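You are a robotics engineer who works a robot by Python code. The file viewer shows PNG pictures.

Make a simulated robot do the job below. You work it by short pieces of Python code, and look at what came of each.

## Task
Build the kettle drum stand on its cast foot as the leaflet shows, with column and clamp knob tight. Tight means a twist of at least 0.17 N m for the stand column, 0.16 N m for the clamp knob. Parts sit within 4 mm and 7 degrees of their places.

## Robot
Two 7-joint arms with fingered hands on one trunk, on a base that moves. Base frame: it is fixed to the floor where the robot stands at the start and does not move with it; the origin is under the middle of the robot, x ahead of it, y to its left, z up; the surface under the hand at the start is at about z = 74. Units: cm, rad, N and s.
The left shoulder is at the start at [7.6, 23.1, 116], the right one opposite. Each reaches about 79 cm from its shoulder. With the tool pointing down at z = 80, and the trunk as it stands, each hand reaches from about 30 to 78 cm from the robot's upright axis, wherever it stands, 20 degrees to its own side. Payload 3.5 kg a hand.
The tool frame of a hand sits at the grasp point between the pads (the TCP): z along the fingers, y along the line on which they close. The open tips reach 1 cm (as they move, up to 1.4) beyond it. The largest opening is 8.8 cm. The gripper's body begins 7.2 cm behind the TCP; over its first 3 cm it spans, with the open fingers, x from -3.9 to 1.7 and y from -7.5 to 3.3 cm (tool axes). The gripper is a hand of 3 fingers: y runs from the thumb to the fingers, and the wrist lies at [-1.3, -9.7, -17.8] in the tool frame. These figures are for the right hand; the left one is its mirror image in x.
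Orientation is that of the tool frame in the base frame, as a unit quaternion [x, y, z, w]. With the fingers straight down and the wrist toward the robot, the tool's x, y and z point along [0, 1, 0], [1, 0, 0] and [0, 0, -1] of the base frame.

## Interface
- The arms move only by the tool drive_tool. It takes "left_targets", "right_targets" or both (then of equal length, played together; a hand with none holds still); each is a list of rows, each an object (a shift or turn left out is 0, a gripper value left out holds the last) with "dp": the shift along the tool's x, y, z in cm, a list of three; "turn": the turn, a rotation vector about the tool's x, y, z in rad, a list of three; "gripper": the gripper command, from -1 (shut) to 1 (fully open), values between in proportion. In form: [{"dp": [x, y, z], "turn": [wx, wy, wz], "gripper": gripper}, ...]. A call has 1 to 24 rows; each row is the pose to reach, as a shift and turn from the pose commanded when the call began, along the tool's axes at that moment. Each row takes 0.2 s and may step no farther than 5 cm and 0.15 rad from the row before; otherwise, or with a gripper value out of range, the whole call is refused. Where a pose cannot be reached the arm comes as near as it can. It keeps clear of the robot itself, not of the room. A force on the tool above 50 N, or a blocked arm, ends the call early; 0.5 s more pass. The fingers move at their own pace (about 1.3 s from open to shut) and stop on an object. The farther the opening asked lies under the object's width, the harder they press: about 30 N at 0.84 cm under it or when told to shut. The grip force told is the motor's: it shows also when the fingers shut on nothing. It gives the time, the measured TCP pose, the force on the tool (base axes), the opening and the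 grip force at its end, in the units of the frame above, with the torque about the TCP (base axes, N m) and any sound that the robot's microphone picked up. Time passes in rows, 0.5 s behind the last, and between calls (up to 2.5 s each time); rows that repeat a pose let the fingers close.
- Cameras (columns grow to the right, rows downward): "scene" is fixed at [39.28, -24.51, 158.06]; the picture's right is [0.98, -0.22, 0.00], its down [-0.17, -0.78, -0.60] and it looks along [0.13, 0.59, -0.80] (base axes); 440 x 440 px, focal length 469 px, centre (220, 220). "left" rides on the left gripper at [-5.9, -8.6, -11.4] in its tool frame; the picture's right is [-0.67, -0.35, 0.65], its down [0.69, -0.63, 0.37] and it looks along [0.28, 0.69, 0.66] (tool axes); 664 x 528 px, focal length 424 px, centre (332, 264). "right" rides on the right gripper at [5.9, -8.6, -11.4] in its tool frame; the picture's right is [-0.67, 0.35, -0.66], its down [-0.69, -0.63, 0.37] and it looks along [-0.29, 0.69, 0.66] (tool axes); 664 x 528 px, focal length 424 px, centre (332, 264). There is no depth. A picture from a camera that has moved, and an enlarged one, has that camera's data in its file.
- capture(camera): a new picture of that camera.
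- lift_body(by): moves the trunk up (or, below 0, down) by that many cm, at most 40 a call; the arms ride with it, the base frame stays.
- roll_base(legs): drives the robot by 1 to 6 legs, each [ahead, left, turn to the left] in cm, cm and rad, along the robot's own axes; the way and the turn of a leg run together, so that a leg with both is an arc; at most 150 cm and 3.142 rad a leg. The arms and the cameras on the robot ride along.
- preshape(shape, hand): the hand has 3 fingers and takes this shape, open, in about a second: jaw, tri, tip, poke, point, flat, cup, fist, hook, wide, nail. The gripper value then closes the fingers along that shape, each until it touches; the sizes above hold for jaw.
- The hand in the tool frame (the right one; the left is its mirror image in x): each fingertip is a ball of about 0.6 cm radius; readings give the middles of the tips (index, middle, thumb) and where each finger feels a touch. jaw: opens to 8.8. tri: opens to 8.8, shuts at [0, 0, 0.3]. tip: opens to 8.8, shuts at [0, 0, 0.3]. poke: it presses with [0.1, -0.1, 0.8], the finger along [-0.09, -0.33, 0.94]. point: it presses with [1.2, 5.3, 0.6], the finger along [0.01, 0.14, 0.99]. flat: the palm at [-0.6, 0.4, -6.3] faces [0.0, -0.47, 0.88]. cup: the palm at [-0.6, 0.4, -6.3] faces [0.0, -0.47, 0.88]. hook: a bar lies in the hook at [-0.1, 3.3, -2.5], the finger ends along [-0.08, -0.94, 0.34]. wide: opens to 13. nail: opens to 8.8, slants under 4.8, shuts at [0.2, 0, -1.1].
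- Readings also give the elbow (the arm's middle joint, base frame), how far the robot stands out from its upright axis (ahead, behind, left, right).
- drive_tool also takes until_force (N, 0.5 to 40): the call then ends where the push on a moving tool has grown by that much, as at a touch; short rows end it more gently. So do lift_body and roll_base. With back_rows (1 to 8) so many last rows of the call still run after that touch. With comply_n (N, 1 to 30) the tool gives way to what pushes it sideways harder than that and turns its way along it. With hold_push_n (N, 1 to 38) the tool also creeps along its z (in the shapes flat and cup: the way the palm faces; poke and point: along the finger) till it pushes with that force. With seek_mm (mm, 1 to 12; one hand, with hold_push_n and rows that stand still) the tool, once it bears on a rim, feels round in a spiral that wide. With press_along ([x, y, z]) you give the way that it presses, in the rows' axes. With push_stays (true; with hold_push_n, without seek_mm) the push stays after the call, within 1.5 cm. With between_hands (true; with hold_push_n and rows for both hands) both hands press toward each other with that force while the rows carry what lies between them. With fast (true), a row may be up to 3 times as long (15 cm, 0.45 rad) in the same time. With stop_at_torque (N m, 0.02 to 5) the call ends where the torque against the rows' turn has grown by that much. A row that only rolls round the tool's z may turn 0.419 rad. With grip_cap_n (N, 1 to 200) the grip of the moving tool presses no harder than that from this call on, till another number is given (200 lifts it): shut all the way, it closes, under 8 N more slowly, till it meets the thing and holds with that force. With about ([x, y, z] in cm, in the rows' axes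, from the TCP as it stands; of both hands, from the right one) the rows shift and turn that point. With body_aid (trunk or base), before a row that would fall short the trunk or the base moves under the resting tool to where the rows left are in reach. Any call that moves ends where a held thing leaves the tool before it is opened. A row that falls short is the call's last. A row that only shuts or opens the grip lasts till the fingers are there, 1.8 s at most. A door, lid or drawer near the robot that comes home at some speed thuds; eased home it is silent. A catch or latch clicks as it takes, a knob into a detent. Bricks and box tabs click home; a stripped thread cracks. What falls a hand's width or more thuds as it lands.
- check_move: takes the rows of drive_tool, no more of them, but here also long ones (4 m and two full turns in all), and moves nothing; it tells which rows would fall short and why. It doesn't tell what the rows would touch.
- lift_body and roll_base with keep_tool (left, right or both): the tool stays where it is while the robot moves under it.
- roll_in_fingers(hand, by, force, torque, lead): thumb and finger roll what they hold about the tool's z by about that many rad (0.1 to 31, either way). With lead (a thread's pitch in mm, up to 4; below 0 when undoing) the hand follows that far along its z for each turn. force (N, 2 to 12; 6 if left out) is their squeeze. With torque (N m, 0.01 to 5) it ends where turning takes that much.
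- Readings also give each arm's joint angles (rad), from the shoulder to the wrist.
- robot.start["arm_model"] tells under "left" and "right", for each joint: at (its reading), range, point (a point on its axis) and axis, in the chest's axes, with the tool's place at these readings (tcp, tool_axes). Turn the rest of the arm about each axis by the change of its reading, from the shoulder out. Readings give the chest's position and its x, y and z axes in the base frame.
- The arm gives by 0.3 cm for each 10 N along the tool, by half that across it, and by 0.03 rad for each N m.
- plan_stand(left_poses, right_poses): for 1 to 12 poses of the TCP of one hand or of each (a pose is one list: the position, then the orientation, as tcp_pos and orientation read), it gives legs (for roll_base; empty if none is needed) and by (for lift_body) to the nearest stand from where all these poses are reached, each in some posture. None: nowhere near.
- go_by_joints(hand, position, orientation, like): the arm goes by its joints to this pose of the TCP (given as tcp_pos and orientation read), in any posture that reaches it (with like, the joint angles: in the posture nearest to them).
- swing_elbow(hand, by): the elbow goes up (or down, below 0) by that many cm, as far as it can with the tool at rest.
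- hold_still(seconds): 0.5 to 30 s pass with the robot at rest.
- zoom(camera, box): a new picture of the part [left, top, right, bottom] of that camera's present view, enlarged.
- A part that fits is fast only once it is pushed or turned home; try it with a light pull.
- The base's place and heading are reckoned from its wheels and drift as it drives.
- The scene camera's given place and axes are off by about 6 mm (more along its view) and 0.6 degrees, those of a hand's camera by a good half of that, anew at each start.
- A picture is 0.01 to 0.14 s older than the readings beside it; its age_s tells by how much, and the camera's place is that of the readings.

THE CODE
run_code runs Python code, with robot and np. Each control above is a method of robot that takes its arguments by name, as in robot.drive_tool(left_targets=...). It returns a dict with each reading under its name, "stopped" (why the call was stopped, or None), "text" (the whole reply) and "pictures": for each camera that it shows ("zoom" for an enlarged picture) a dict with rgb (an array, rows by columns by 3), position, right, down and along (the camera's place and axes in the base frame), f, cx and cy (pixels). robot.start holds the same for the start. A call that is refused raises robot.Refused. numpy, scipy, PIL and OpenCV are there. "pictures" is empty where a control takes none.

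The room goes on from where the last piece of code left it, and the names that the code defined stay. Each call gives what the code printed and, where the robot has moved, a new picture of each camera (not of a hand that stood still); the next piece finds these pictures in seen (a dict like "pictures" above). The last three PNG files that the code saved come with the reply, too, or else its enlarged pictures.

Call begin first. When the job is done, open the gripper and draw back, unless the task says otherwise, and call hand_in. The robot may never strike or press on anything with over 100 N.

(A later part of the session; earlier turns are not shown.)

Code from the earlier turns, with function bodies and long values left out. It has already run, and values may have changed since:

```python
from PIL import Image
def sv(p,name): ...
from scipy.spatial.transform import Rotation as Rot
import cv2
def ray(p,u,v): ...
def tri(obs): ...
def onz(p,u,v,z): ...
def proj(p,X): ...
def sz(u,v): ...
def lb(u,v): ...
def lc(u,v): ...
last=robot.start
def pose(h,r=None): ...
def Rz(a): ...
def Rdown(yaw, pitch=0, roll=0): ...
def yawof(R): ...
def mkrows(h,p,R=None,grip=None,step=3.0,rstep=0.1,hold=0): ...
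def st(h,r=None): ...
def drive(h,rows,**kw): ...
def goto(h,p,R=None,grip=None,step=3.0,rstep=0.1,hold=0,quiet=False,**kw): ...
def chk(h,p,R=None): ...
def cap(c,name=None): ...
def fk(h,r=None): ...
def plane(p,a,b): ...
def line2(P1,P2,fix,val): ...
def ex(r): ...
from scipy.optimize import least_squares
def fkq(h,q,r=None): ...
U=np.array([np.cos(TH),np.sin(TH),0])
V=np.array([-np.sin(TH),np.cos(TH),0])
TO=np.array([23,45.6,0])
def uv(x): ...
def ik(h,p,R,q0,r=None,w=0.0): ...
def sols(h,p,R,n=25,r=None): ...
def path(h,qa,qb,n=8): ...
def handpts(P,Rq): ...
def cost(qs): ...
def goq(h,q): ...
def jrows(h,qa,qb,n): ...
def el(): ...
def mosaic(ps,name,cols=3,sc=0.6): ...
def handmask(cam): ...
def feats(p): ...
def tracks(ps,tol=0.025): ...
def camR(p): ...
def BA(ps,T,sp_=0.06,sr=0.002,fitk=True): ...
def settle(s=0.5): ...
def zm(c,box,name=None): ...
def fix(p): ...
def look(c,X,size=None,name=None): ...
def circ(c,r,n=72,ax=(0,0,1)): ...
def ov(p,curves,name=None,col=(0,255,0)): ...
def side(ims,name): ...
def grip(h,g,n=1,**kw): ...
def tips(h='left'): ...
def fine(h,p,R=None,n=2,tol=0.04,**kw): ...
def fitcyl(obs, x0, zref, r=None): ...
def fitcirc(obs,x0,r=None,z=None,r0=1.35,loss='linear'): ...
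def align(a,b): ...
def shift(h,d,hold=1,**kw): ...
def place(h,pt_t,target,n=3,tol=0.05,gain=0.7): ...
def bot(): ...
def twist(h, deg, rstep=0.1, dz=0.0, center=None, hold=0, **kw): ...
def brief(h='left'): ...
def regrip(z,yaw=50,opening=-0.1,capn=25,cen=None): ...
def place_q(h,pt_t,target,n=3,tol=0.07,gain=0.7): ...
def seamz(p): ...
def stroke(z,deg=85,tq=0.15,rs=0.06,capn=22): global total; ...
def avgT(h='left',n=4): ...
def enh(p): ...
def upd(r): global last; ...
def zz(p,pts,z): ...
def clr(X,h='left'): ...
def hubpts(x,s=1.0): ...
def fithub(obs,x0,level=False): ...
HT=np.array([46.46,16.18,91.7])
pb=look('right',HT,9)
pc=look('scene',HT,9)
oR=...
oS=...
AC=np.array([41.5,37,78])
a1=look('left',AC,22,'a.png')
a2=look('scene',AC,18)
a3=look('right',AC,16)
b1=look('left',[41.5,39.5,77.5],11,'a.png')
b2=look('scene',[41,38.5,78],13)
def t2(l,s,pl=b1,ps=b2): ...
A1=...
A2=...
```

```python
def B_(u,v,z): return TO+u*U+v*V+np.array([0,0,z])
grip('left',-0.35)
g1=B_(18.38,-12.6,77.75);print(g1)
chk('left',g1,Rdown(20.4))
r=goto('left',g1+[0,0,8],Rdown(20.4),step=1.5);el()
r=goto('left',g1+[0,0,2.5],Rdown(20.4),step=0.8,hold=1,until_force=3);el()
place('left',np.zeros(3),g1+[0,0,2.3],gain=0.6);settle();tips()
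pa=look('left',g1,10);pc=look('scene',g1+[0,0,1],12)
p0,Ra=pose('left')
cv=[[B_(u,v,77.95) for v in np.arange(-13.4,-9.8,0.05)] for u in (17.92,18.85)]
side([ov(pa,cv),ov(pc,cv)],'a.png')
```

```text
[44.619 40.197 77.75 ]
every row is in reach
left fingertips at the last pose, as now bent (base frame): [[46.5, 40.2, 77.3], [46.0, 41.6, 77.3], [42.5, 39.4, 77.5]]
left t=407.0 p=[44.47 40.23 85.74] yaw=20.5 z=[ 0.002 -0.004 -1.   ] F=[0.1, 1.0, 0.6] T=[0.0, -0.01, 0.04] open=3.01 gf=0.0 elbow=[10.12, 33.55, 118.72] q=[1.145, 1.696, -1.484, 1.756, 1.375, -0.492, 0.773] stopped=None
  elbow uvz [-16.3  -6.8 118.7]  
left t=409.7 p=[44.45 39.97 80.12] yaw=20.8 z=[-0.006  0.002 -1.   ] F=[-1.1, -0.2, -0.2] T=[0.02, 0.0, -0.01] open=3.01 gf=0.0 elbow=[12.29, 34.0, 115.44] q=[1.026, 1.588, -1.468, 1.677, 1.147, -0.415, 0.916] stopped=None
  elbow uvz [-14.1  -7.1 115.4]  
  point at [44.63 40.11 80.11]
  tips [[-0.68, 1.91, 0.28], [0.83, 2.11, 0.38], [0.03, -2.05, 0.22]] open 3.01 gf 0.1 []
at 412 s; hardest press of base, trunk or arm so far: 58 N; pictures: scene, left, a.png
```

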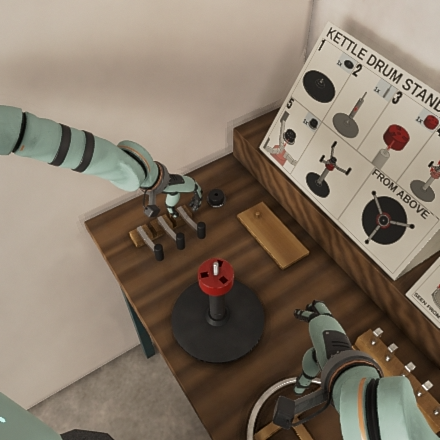

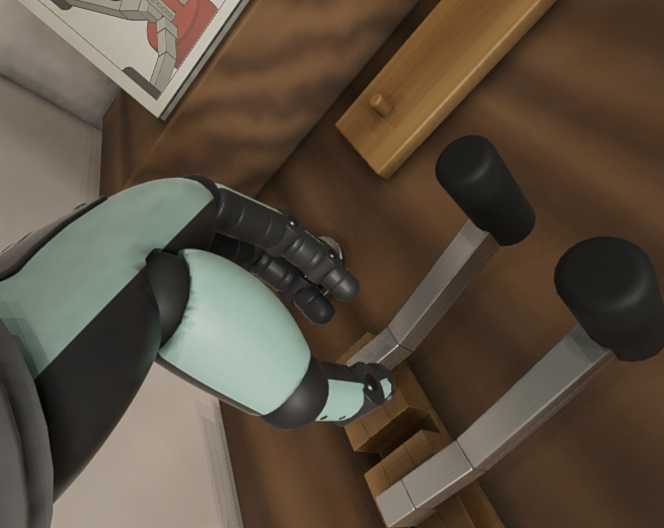

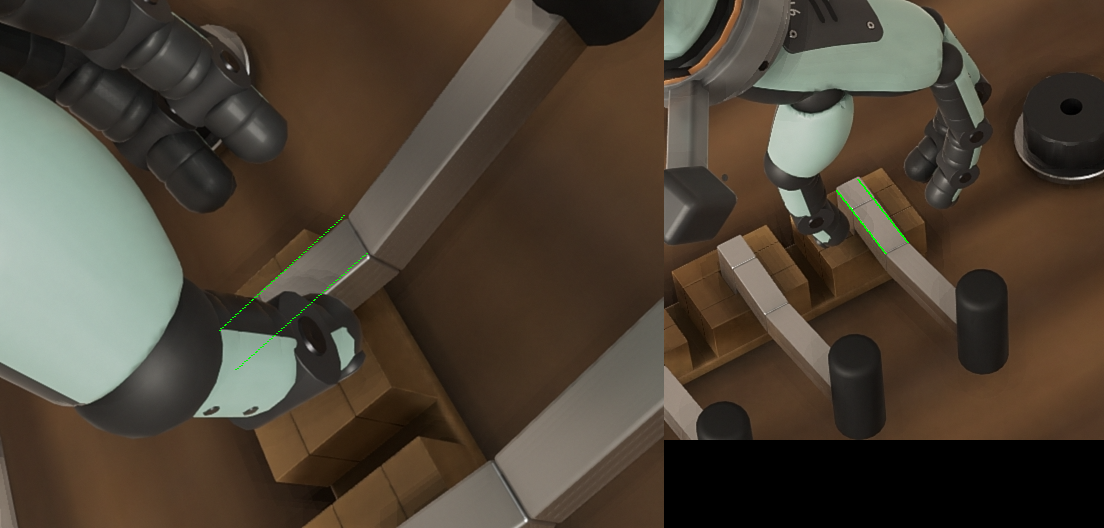

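```python
s2n=B_(17.92,-13.36,77.87)
def onplane(p,u,v,P0,n):
    o,d=ray(p,u,v);return o+d*((P0-o)@n)/(d@n)
for nm,(u,v) in dict(s2top=(370,255),s2bot=(402,271),endbot=(588,45),endtop=(555,14)).items(): print(nm,uv(onplane(pa,u,v,s2n,U)))
r=shift('left',g1+[0,0,-0.05]-pose('left')[0],step=0.3,until_force=3);brief()
place('left',np.zeros(3),g1+[0,0,-0.05],gain=0.6,tol=0.08)
grip('left',-1,grip_cap_n=5);brief();tips()
grip('left',-1,3,grip_cap_n=22);brief();tips()
pa=look('left',g1,10);pc=look('scene',g1+[0,0,1],12)
side([ov(pa,cv),ov(pc,cv)],'a.png')
```

```text
s2top [ 17.92  -13.389  77.849]
s2bot [ 17.92  -13.334  76.669]
endbot [ 17.92  -18.668  78.211]
endtop [ 17.92  -18.652  79.476]
  p=[44.48 40.42 77.6 ] yaw=20.6 F=[0.1, -0.3, 0.0] T=[-0.01, 0.01, 0.0] op=3.01 gf=0.0    []
  point at [44.7  40.26 77.88]
  p=[44.69 40.12 77.73] yaw=20.6 F=[0.46, 0.31, 0.3] T=[-0.04, -0.03, 0.02] op=0.76 gf=5.3    []
  tips [[-0.71, 0.89, 0.45], [0.66, 0.91, 0.31], [-0.02, -1.1, 0.18]] open 0.76 gf 5.3 [('left_touch', [[-0.69, 0.33, 0.39], [0.6, 0.34, 0.27], [-0.06, -0.58, 0.12]])]
  p=[44.7  40.15 77.75] yaw=20.6 F=[1.73, 1.12, 0.52] T=[-0.02, -0.03, 0.02] op=0.32 gf=22.2    []
  tips [[-0.45, 0.63, 0.39], [0.46, 0.69, 0.33], [-0.03, -0.97, 0.26]] open 0.32 gf 22.2 [('left_touch', [[-0.36, 0.36, 0.27], [0.44, 0.53, 0.18], [0.04, -0.61, 0.25]])]
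at 418 s; hardest press of base, trunk or arm so far: 58 N; pictures: scene, left, a.png
```

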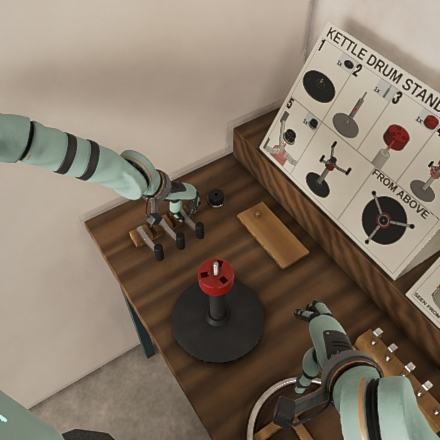

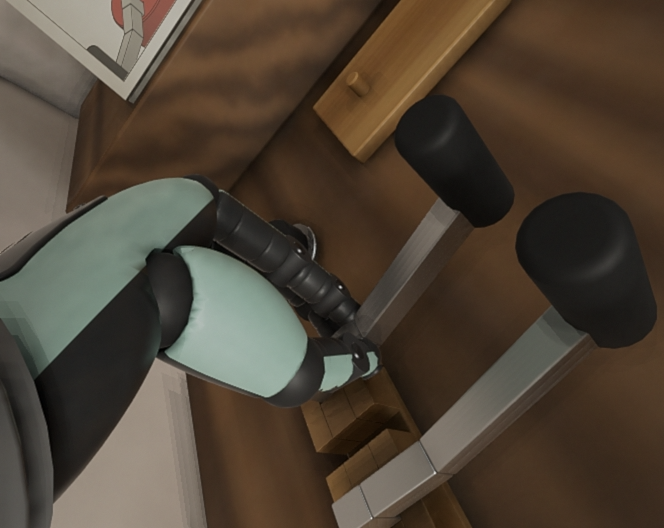

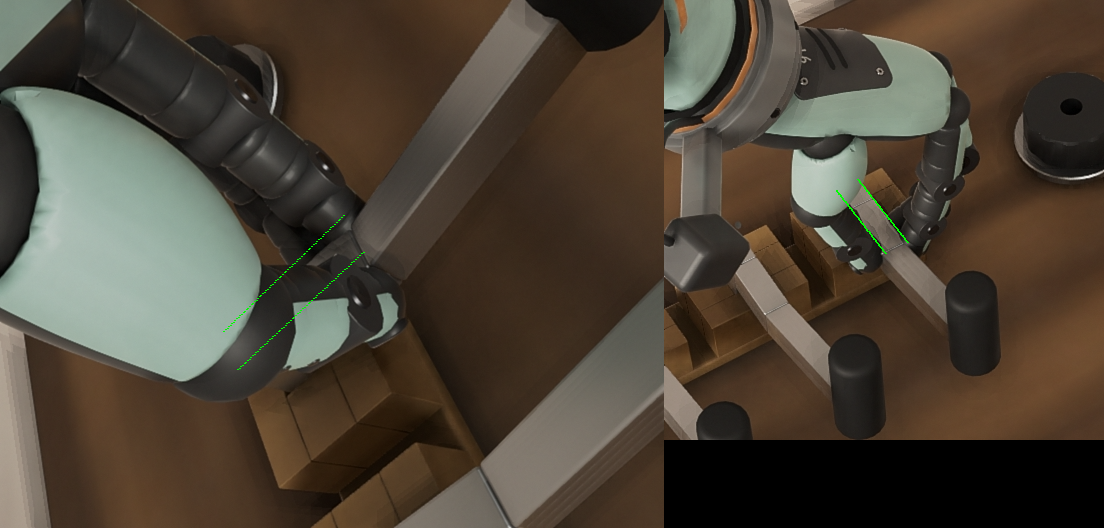

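```python
r=shift('left',[0,0,3.2],step=0.2,hold=2,until_force=7);brief();tips()
if not r['stopped']:
    r=shift('left',[0,0,4],step=0.8,hold=3);brief();el()
p0,Ra=pose('left')
pa=look('left',p0+Ra@[-3,0,0],14);pc=look('scene',p0+Ra@[-2,0,0],16)
side([pa,pc],'a.png')
```

```text
p=[44.57 40.15 80.83] yaw=20.6 F=[0.22, -0.06, -0.3] T=[0.02, -0.01, 0.01] op=0.25 gf=22.2    []
  tips [[-0.87, 0.6, 0.42], [0.46, 0.75, 0.27], [0.1, -0.89, 0.21]] open 0.25 gf 22.2 [('left_touch', [[-0.86, 0.22, 0.28], [0.62, 0.56, 0.29], [0.14, -0.62, 0.21]])]
  p=[44.61 40.07 84.88] yaw=20.6 F=[0.01, 0.39, -0.39] T=[0.02, 0.01, 0.0] op=0.31 gf=22.3    []
  elbow uvz [-15.7  -7.2 117.9]
at 424 s; hardest press of base, trunk or arm so far: 58 N; pictures: scene, left, a.png
```

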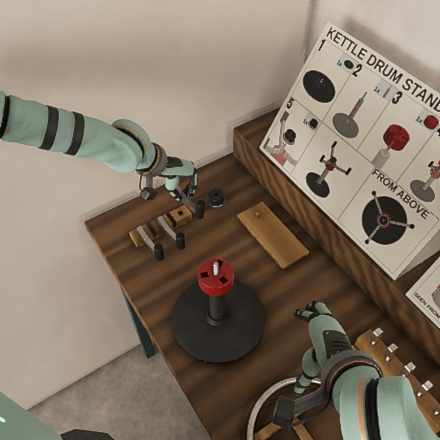

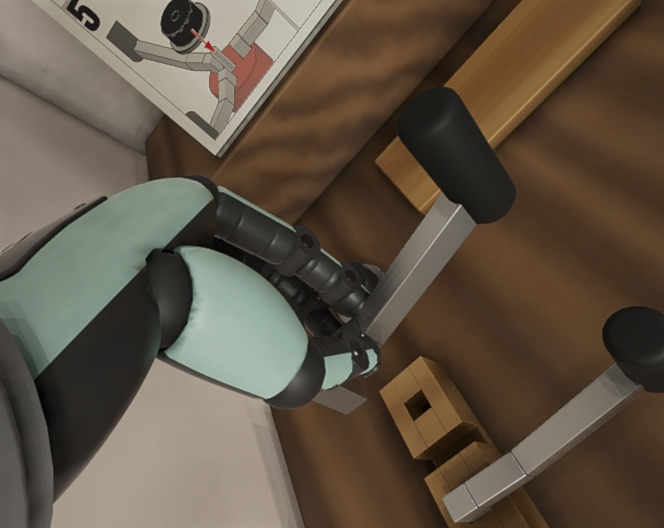

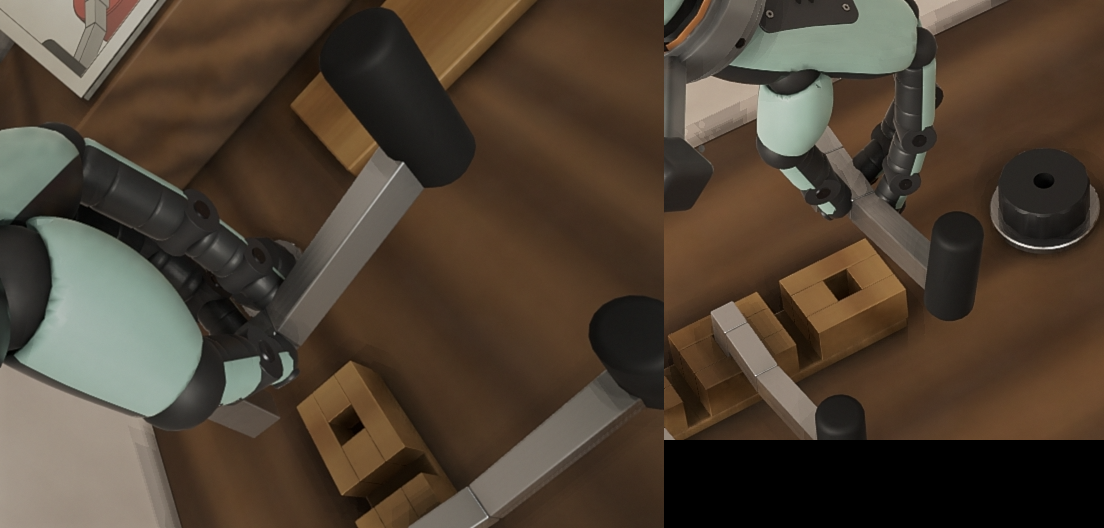

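```python
grip('right',-0.7)
HC=np.array([46.42,16.09,91.75]);phi=-60.6
def sock(phi): return HC+Rz(phi)@np.array([1.88,0,0])
t_t=np.array([2.25,-0.1,2.9])
Rt=Rdown(phi+90)
r=goto('left',[45,38,99.5],Rdown(22),step=2)
tg=sock(phi)+[0,0,4.5]-Rt@t_t;print(tg);chk('left',tg,Rt)
r=goto('left',tg,Rt,step=2);el()
r=goto('left',tg-[0,0,3],Rt,step=0.7,hold=2,until_force=3);el();settle()
S0=sock(phi)
pa=look('left',S0+[0,0,1.5],8);pb=look('right',S0+[0,0,2],9);pc=look('scene',S0+[0,0,2],10)
side([pa,pb,pc],'a.png')
```

```text
left t=428.3 p=[45.03 38.07 99.42] yaw=21.6 z=[ 0.001  0.002 -1.   ] F=[-0.8, -1.1, -0.5] T=[0.02, 0.03, 0.01] open=0.32 gf=22.0 elbow=[7.11, 32.13, 122.46] q=[1.312, 1.861, -1.278, 1.89, 1.735, -0.895, 0.754] stopped=None
[48.535 12.541 99.15 ]
every row is in reach
left fingertips at the last pose, as now bent (base frame): [[49.6, 12.1, 98.9], [48.9, 13.6, 99.0], [47.8, 12.1, 99.1]]
left t=431.4 p=[48.56 12.53 99.27] yaw=29.5 z=[ 0.001  0.002 -1.   ] F=[-0.8, 0.2, 0.0] T=[0.01, -0.02, -0.01] open=0.37 gf=21.8 elbow=[22.38, 31.56, 120.99] q=[1.621, 1.349, -1.333, 2.393, 1.583, -1.731, 2.178] stopped=None
  elbow uvz [ -5.5 -12.9 121. ]  
left t=433.2 p=[48.47 12.73 96.16] yaw=29.6 z=[-0.004  0.    -1.   ] F=[-0.1, -0.6, 0.0] T=[-0.01, 0.03, 0.0] open=0.37 gf=21.9 elbow=[22.51, 31.52, 119.36] q=[1.539, 1.325, -1.363, 2.396, 1.464, -1.705, 2.199] stopped=None
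  elbow uvz [ -5.4 -13.  119.4]
at 434 s; hardest press of base, trunk or arm so far: 58 N; pictures: scene, right, left, a.png
```

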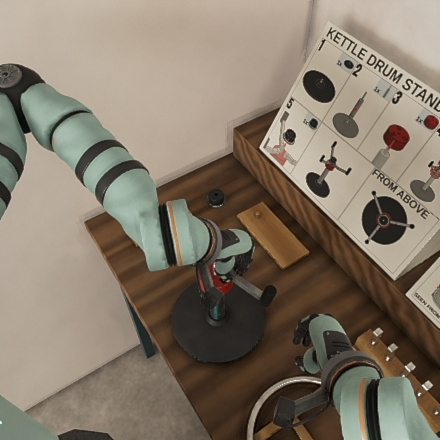

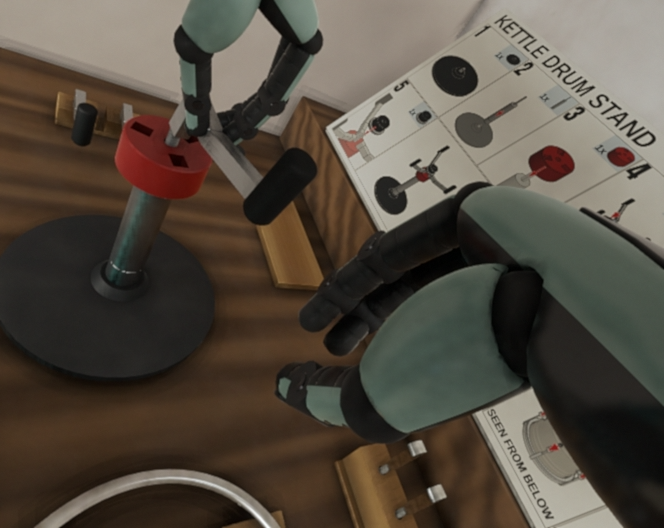

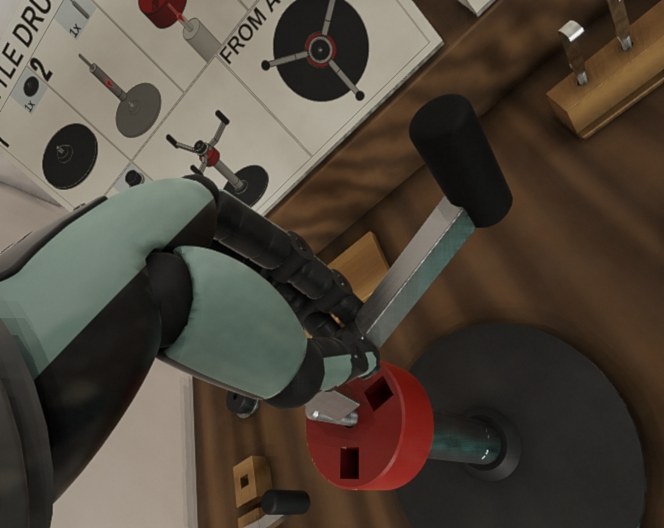

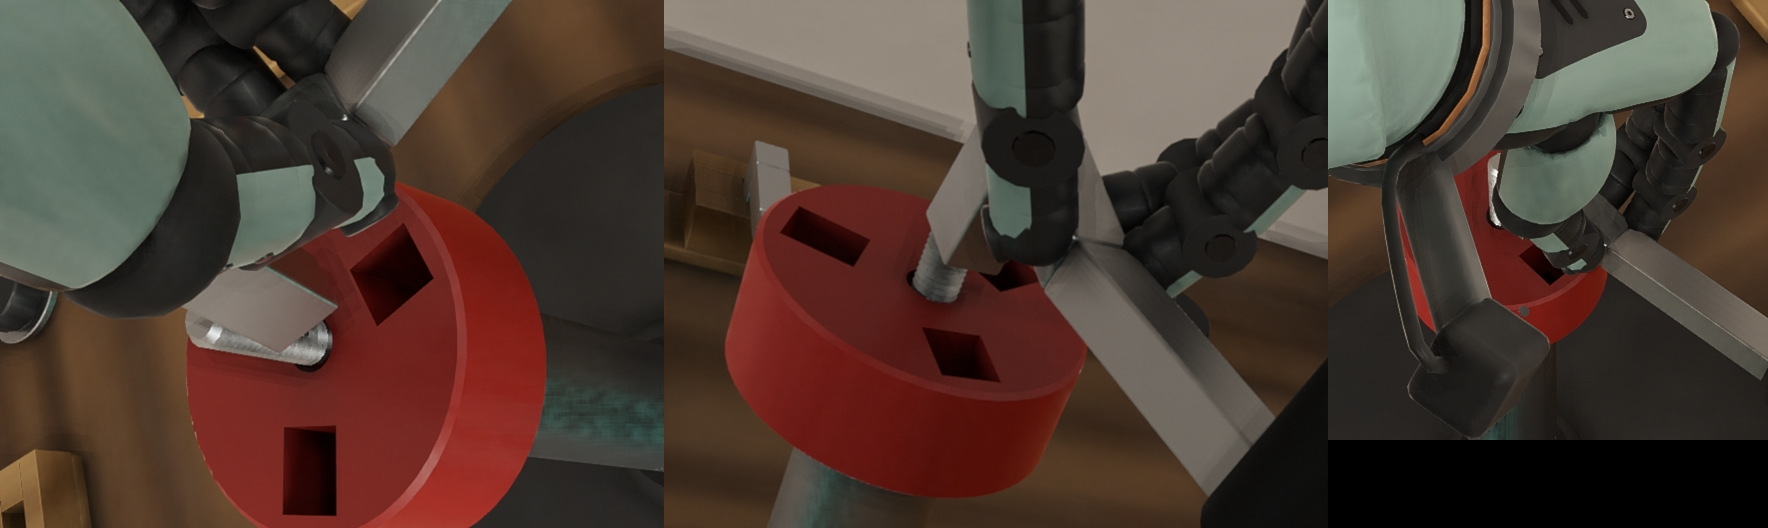

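```python
pts={'tb_in':[(pa,281,353),(pb,926-664,212)],'tb_out':[(pa,336,306),(pb,944-664,262)],'s2tn':[(pa,346,118),(pb,1074-664,239),(pc,1606-1328,245)],'s2tf':[(pa,326,73),(pb,1124-664,247),(pc,1629-1328,229)],'s2bn':[(pa,395,147),(pb,1045-664,286)]}
p0,Ra=pose('left')
for k,o in pts.items():
    x,e=tri(o);print(k,x,'tool',Ra.T@(x-p0),e)
oR=[(pb,u-664,v) for u,v in [(780,231),(797,206),(870,241),(854,267),(923,328),(981,334),(1001,382),(941,376)]]
oL=[(pa,u,v) for u,v in [(350,269),(405,224),(433,278),(377,325),(284,427),(337,425),(336,515),(283,515)]]
xh=fithub(oR+oL,np.r_[HC,0,0,-60])
qa_=look('left',p0+Ra@[-5,0,-1],11);qb_=look('right',p0+Ra@[-4,0,-1],10);qc_=look('scene',p0+Ra@[-4,0,-1],10)
side([qa_,qb_,qc_],'a.png')
```

```text
tb_in [46.031 14.994 93.765] tool [ 3.17  -1.007  2.418] [0.019 0.019]
tb_out [46.625 14.109 93.575] tool [ 2.106 -0.927  2.604] [0.034 0.034]
s2tn [48.305 11.831 96.317] tool [-0.695 -0.596 -0.148] [0.035 0.016 0.03 ]
s2tf [48.98  12.117 96.389] tool [-0.779  0.132 -0.222] [0.029 0.027 0.029]
s2bn [48.173 11.735 95.396] tool [-0.716 -0.757  0.773] [0.004 0.004]
hub [ 46.457  15.992  91.84   -0.002   0.006 -60.239   1.001] rms px 1.48 idx [11, 10, 9, 12, 1, 4, 3, 2, 4, 3, 2, 1, 9, 12, 11, 10]
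at 434 s; hardest press of base, trunk or arm so far: 58 N; pictures: a.png
```

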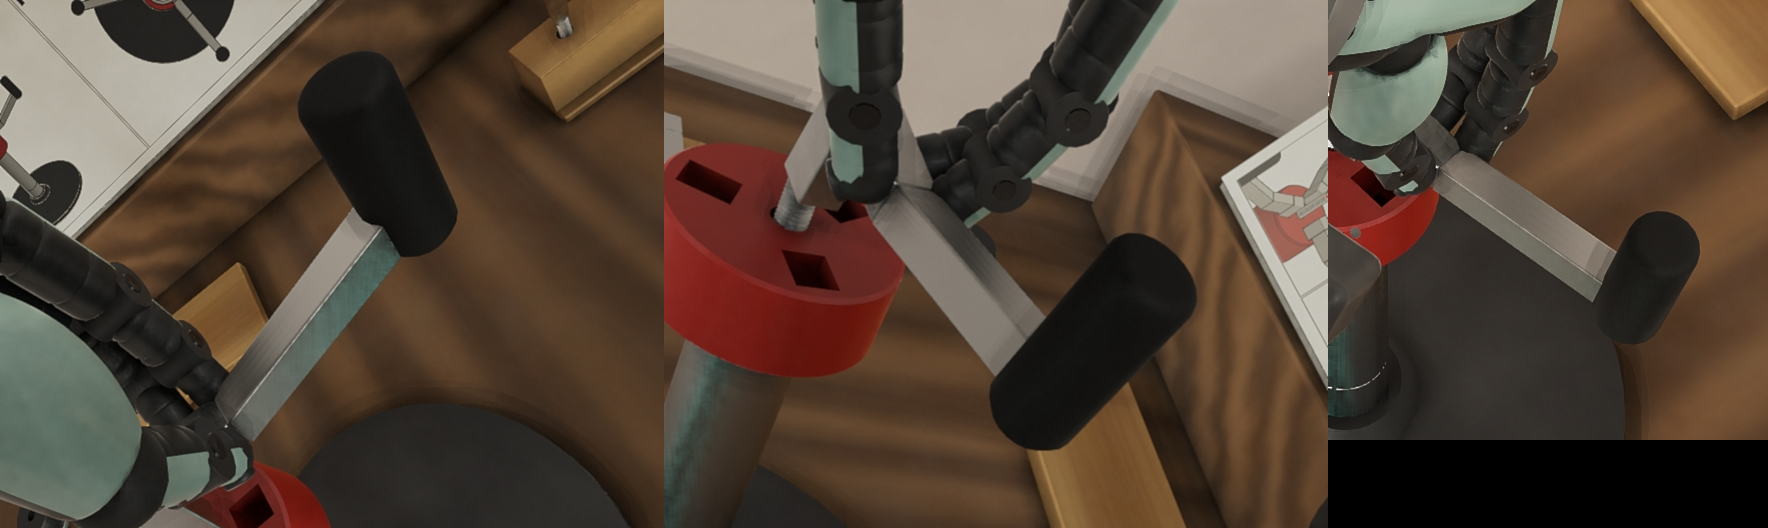

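```python
i0=cap('left');settle(6);i1=cap('left');tips();brief()
a=np.asarray(i0['rgb']).astype(float);b=np.asarray(i1['rgb']).astype(float)
side([a.astype('uint8'),np.clip(np.abs(a-b)*4,0,255).astype('uint8')],'a.png')
```

```text
tips [[-0.81, 0.65, 0.35], [0.81, 0.79, 0.25], [-0.15, -0.95, 0.3]] open 0.31 gf 21.7 [('left_touch', [[-0.82, 0.39, 0.46], [0.85, 0.52, 0.31], [-0.09, -0.49, 0.24]])]
  p=[48.47 12.72 96.2 ] yaw=29.6 F=[0.13, -0.08, -0.49] T=[0.03, 0.02, -0.01] op=0.31 gf=21.7    []
at 440 s; hardest press of base, trunk or arm so far: 58 N; pictures: scene, a.png
```

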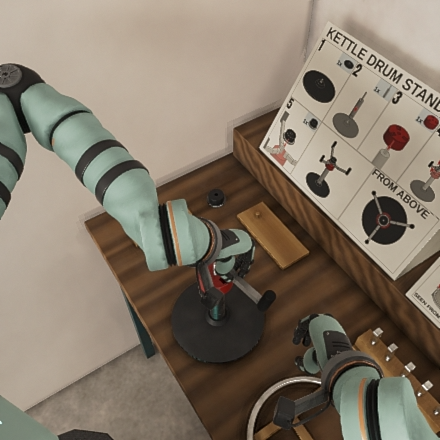

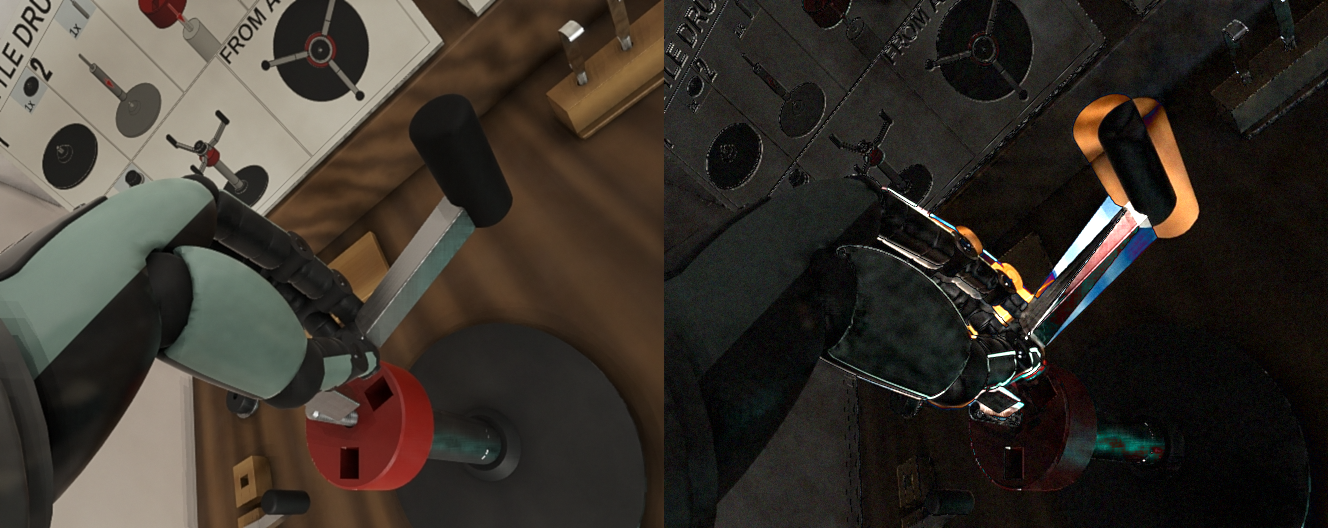

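```python
p0,Ra=pose('left')
pa=look('left',S0+[0,0,2.5],8);pb=look('right',S0+[0,0,3],9);pc=look('scene',S0+[0,0,3],10)
side([pa,pb,pc],'a.png')
qa_=look('left',p0+Ra@[-5,0,-1],11);qb_=look('right',p0+Ra@[-4,0,-1],10);qc_=look('scene',p0+Ra@[-4,0,-1],10)
side([qa_,qb_,qc_],'b.png')
```

```text
at 440 s; hardest press of base, trunk or arm so far: 58 N; pictures: a.png, b.png
```

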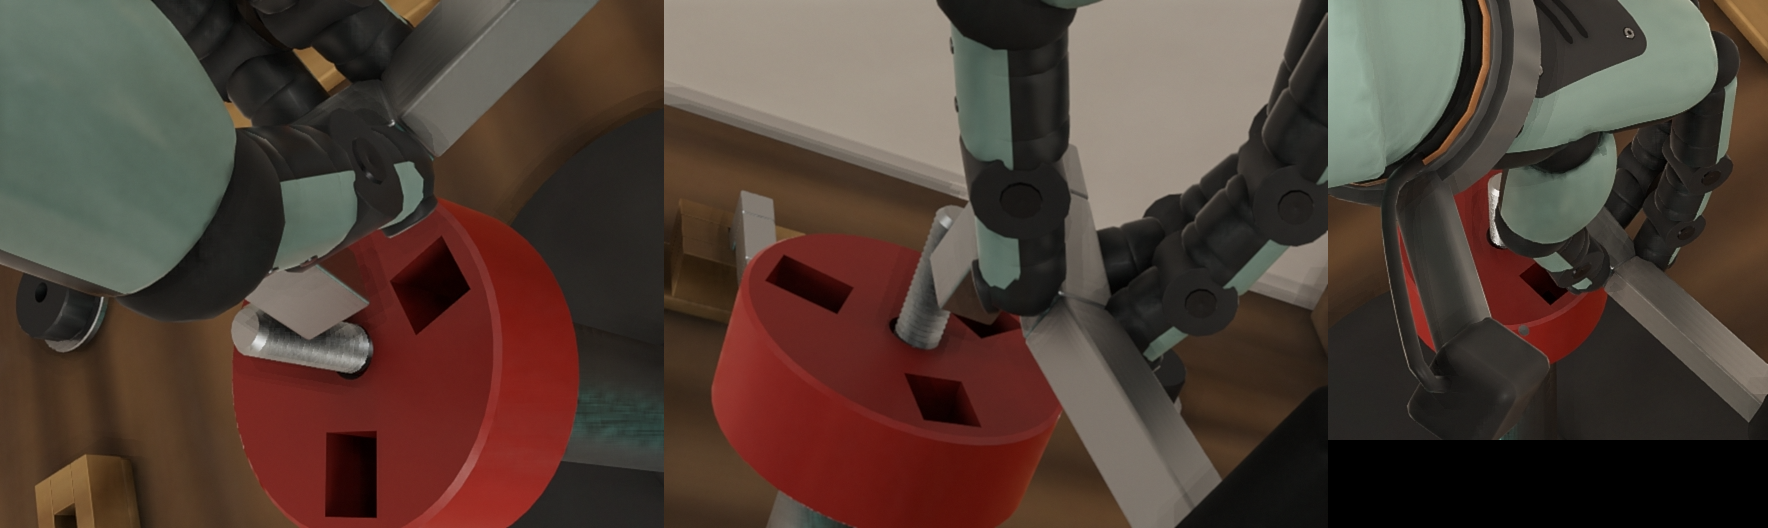

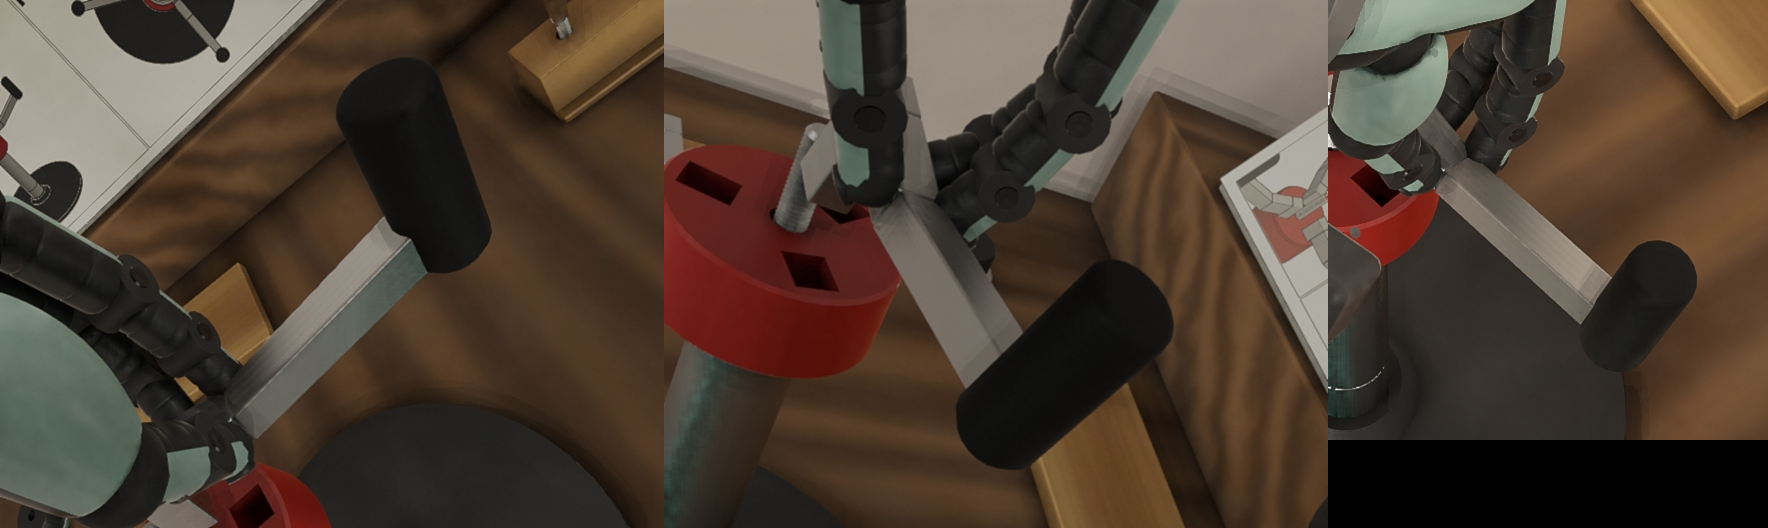

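```python
grip('left',-1,2,grip_cap_n=8);tips()
i0=cap('left');settle(2);i1=cap('left');tips();brief()
a=np.asarray(i0['rgb']).astype(float);b=np.asarray(i1['rgb']).astype(float)
side([b.astype('uint8'),np.clip(np.abs(a-b)*4,0,255).astype('uint8')],'c.png')
p0,Ra=pose('left')
pa=look('left',S0+[0,0,2.5],8);pb=look('right',S0+[0,0,3],9);pc=look('scene',S0+[0,0,3],10)
side([pa,pb,pc],'a.png')
qa_=look('left',p0+Ra@[-5,0,-1],11);qb_=look('right',p0+Ra@[-4,0,-1],10);qc_=look('scene',p0+Ra@[-4,0,-1],10)
side([qa_,qb_,qc_],'b.png')
```

```text
tips [[-0.83, 0.68, 0.43], [0.81, 0.79, 0.25], [-0.02, -1.08, 0.18]] open 0.42 gf 9.3 [('left_touch', [[-0.79, 0.33, 0.35], [0.77, 0.42, 0.33], [0.02, -0.7, 0.29]])]
  tips [[-0.83, 0.68, 0.43], [0.81, 0.79, 0.25], [0.0, -1.03, 0.3]] open 0.36 gf 7.8 [('left_touch', [[-0.74, 0.19, 0.43], [0.75, 0.33, 0.29], [0.01, -0.68, 0.38]])]
  p=[48.47 12.72 96.2 ] yaw=29.6 F=[0.2, 0.11, -0.49] T=[0.01, 0.01, 0.0] op=0.36 gf=7.8    []
at 443 s; hardest press of base, trunk or arm so far: 58 N; pictures: scene, c.png, a.png, b.png
```

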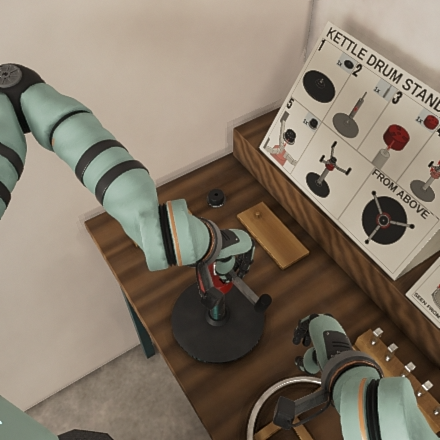

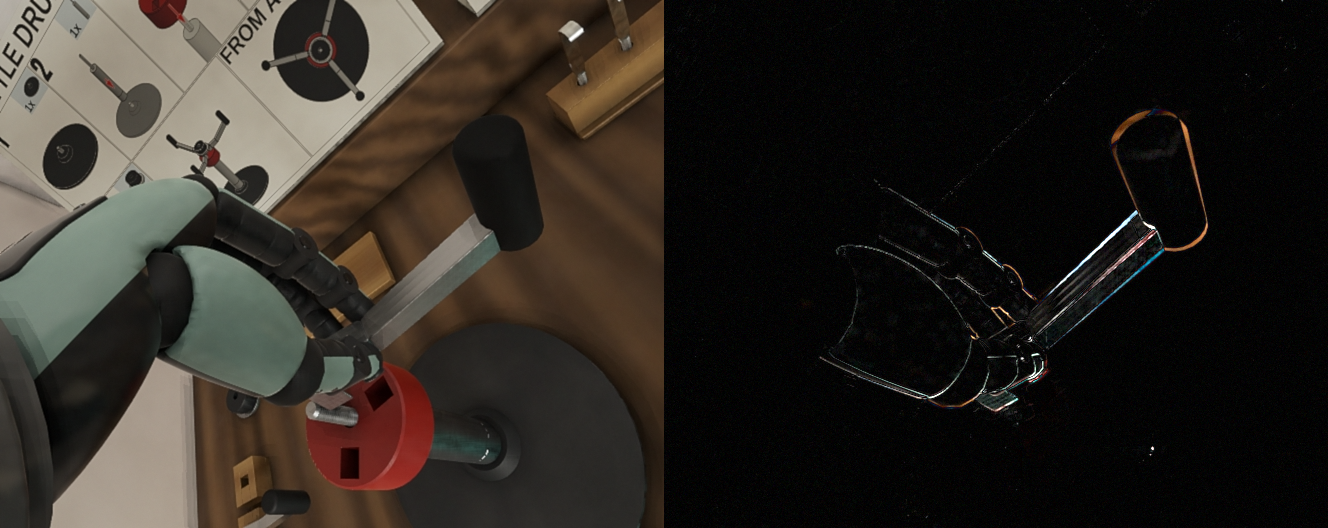

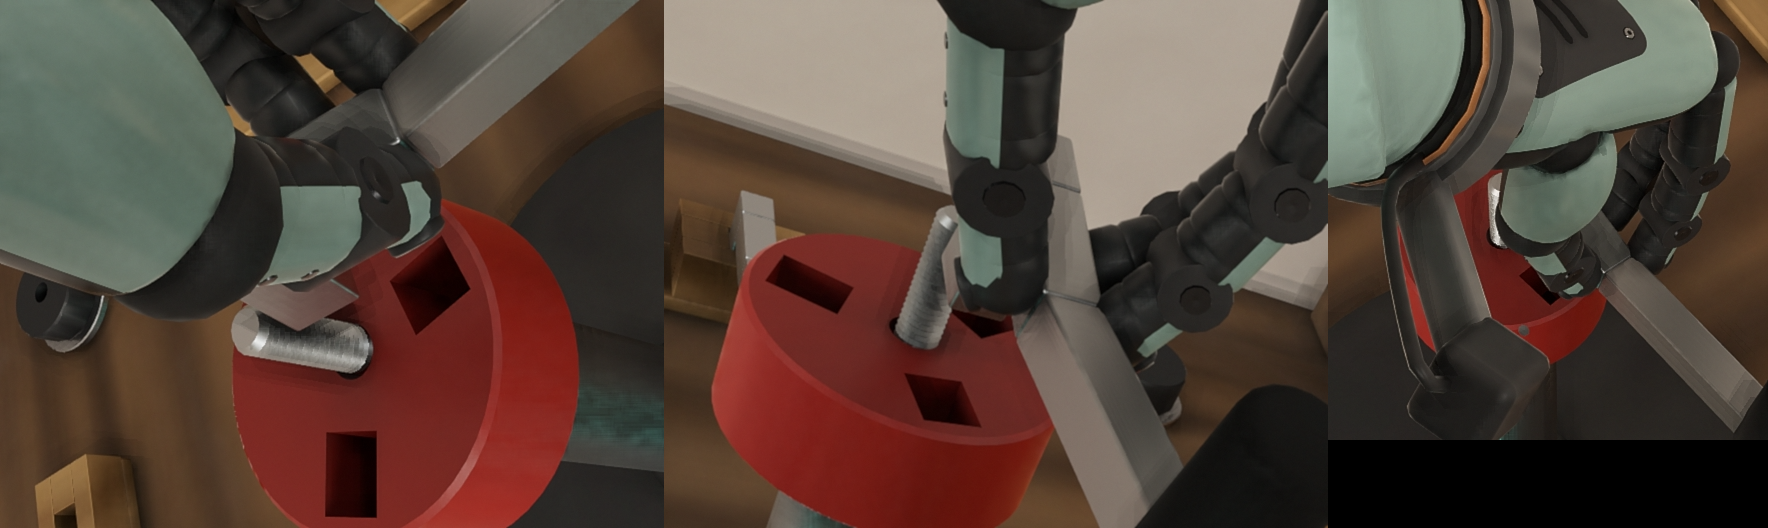

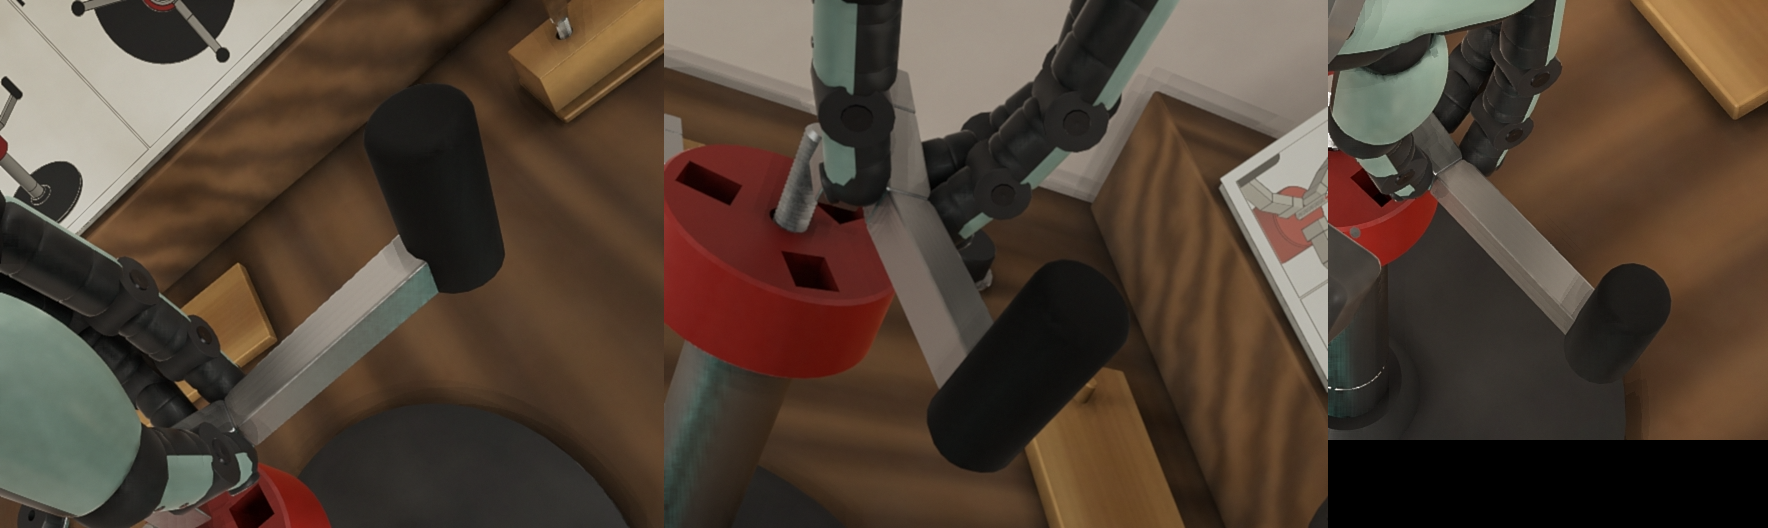

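```python
W2=0.465
def armmodel(Lt=3.1):
    d={}
    for s,y in (('n',-W2),('f',W2)):
        d['r'+s]=(-0.58,y,0);d['s1'+s]=(0.58,y,0);d['s2t'+s]=(3.03,y,0);d['s2b'+s]=(3.08,y,-1.1)
        d['et'+s]=(8.27,y,1.8);d['eb'+s]=(8.33,y,0.58);d['tbi'+s]=(-0.56,y,-Lt);d['tbo'+s]=(0.56,y,-Lt)
    return {k:np.array(v) for k,v in d.items()}
def fitarm(obs,p_init,R_init,Lt=None,verbose=True):
    def f(x):
        M=armmodel(Lt or x[6]);Rm=Rot.from_rotvec(x[3:6]).as_matrix()@R_init
        return np.r_[np.concatenate([proj(p,x[:3]+Rm@M[k])-[u,v] for k,p,u,v in obs]),0.1*(x[6]-3.1)]
    s=least_squares(f,np.r_[p_init,0,0,0,3.1],loss='soft_l1',f_scale=3);x=s.x
    Rm=Rot.from_rotvec(x[3:6]).as_matrix()@R_init
    if verbose:
        print('origin',x[:3],'Lt',round(x[6],2),'yaw,pitch(sag+),roll',Rot.from_matrix(Rm).as_euler('ZYX',degrees=True))
        print({o[0]+o[1]['cam'][0]:tuple(e.round(0)) for o,e in zip(obs,s.fun[:-1].reshape(-1,2).astype(int))})
    return x[:3],Rm,x[6]
def armcurves(o,Rm,Lt):
    M=armmodel(Lt);E=[]
    for s in 'nf': E+=[('r'+s,'s2t'+s),('s2t'+s,'et'+s),('s2b'+s,'eb'+s),('r'+s,'tbi'+s),('tbi'+s,'tbo'+s),('s1'+s,'tbo'+s)]
    E+=[(k+'n',k+'f') for k in('r','s2t','tbi','tbo')]
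    return [[o+Rm@(M[a]+(M[b]-M[a])*t) for t in np.linspace(0,1,25)] for a,b in E]+[circ(o+Rm@[9.25,0,z],0.97,ax=Rm[:,2]) for z in (0.5,4.5)]
obs=[('tbin',pa,300,331),('tbon',pa,359,296),('s2tn',pa,399,140),('s2bn',pa,441,168),('s2tf',pa,381,90),
('tbin',pb,943-664,257),('tbon',pb,951-664,305),('s2tn',pb,1045-664,291),('s2tf',pb,1096-664,304),('s2bn',pb,1017-664,334),('s1f',pb,1081-664,190),('rf',pb,1071-664,137),
('s2tn',pc,1602-1328,270),('s2tf',pc,1631-1328,257),
('etn',qa_,428,262),('ebn',qa_,437,292),('etf',qa_,399,236),('etn',qb_,970-664,351),('etf',qb_,994-664,324),('ebn',qb_,940-664,390),('etn',qc_,1576-1328,314),('ebn',qc_,1566-1328,335),('etf',qc_,1595-1328,289)]
o,Rm,Lt=fitarm(obs,S0+[0,0,5],Rz(-60))
cv=armcurves(o,Rm,Lt)
side([ov(pa,cv),ov(pb,cv),ov(pc,cv)],'a.png');side([ov(qa_,cv),ov(qb_,cv),ov(qc_,cv)],'b.png')
print('tips in arm frame',[(Rm.T@(p0+Ra@np.array(t)-o)).round(2) for t in last['left_touch']])
```

```text
origin [47.439 14.528 96.925] Lt 3.24 yaw,pitch(sag+),roll [-66.932  11.599  -0.815]
{'tbinl': (np.int64(-1), np.int64(0)), 'tbonl': (np.int64(0), np.int64(2)), 's2tnl': (np.int64(0), np.int64(3)), 's2bnl': (np.int64(-2), np.int64(2)), 's2tfl': (np.int64(-4), np.int64(-3)), 'tbinr': (np.int64(1), np.int64(0)), 'tbonr': (np.int64(0), np.int64(0)), 's2tnr': (np.int64(0), np.int64(-2)), 's2tfr': (np.int64(4), np.int64(0)), 's2bnr': (np.int64(0), np.int64(3)), 's1fr': (np.int64(-2), np.int64(0)), 'rfr': (np.int64(-2), np.int64(1)), 's2tns': (np.int64(2), np.int64(3)), 's2tfs': (np.int64(2), np.int64(-1)), 'etnl': (np.int64(-4), np.int64(0)), 'ebnl': (np.int64(3), np.int64(1)), 'etfl': (np.int64(0), np.int64(-4)), 'etnr': (np.int64(0), np.int64(-4)), 'etfr': (np.int64(22), np.int64(31)), 'ebnr': (np.int64(0), np.int64(-1)), 'etns': (np.int64(-3), np.int64(3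)), 'ebns': (np.int64(0), np.int64(0)), 'etfs': (np.int64(7), np.int64(8))}
tips in arm frame [array([ 2.96,  0.52, -0.57]), array([ 1.46,  0.49, -0.73]), array([ 2.31, -0.43, -0.66])]
at 443 s; hardest press of base, trunk or arm so far: 58 N; pictures: a.png, b.png
```

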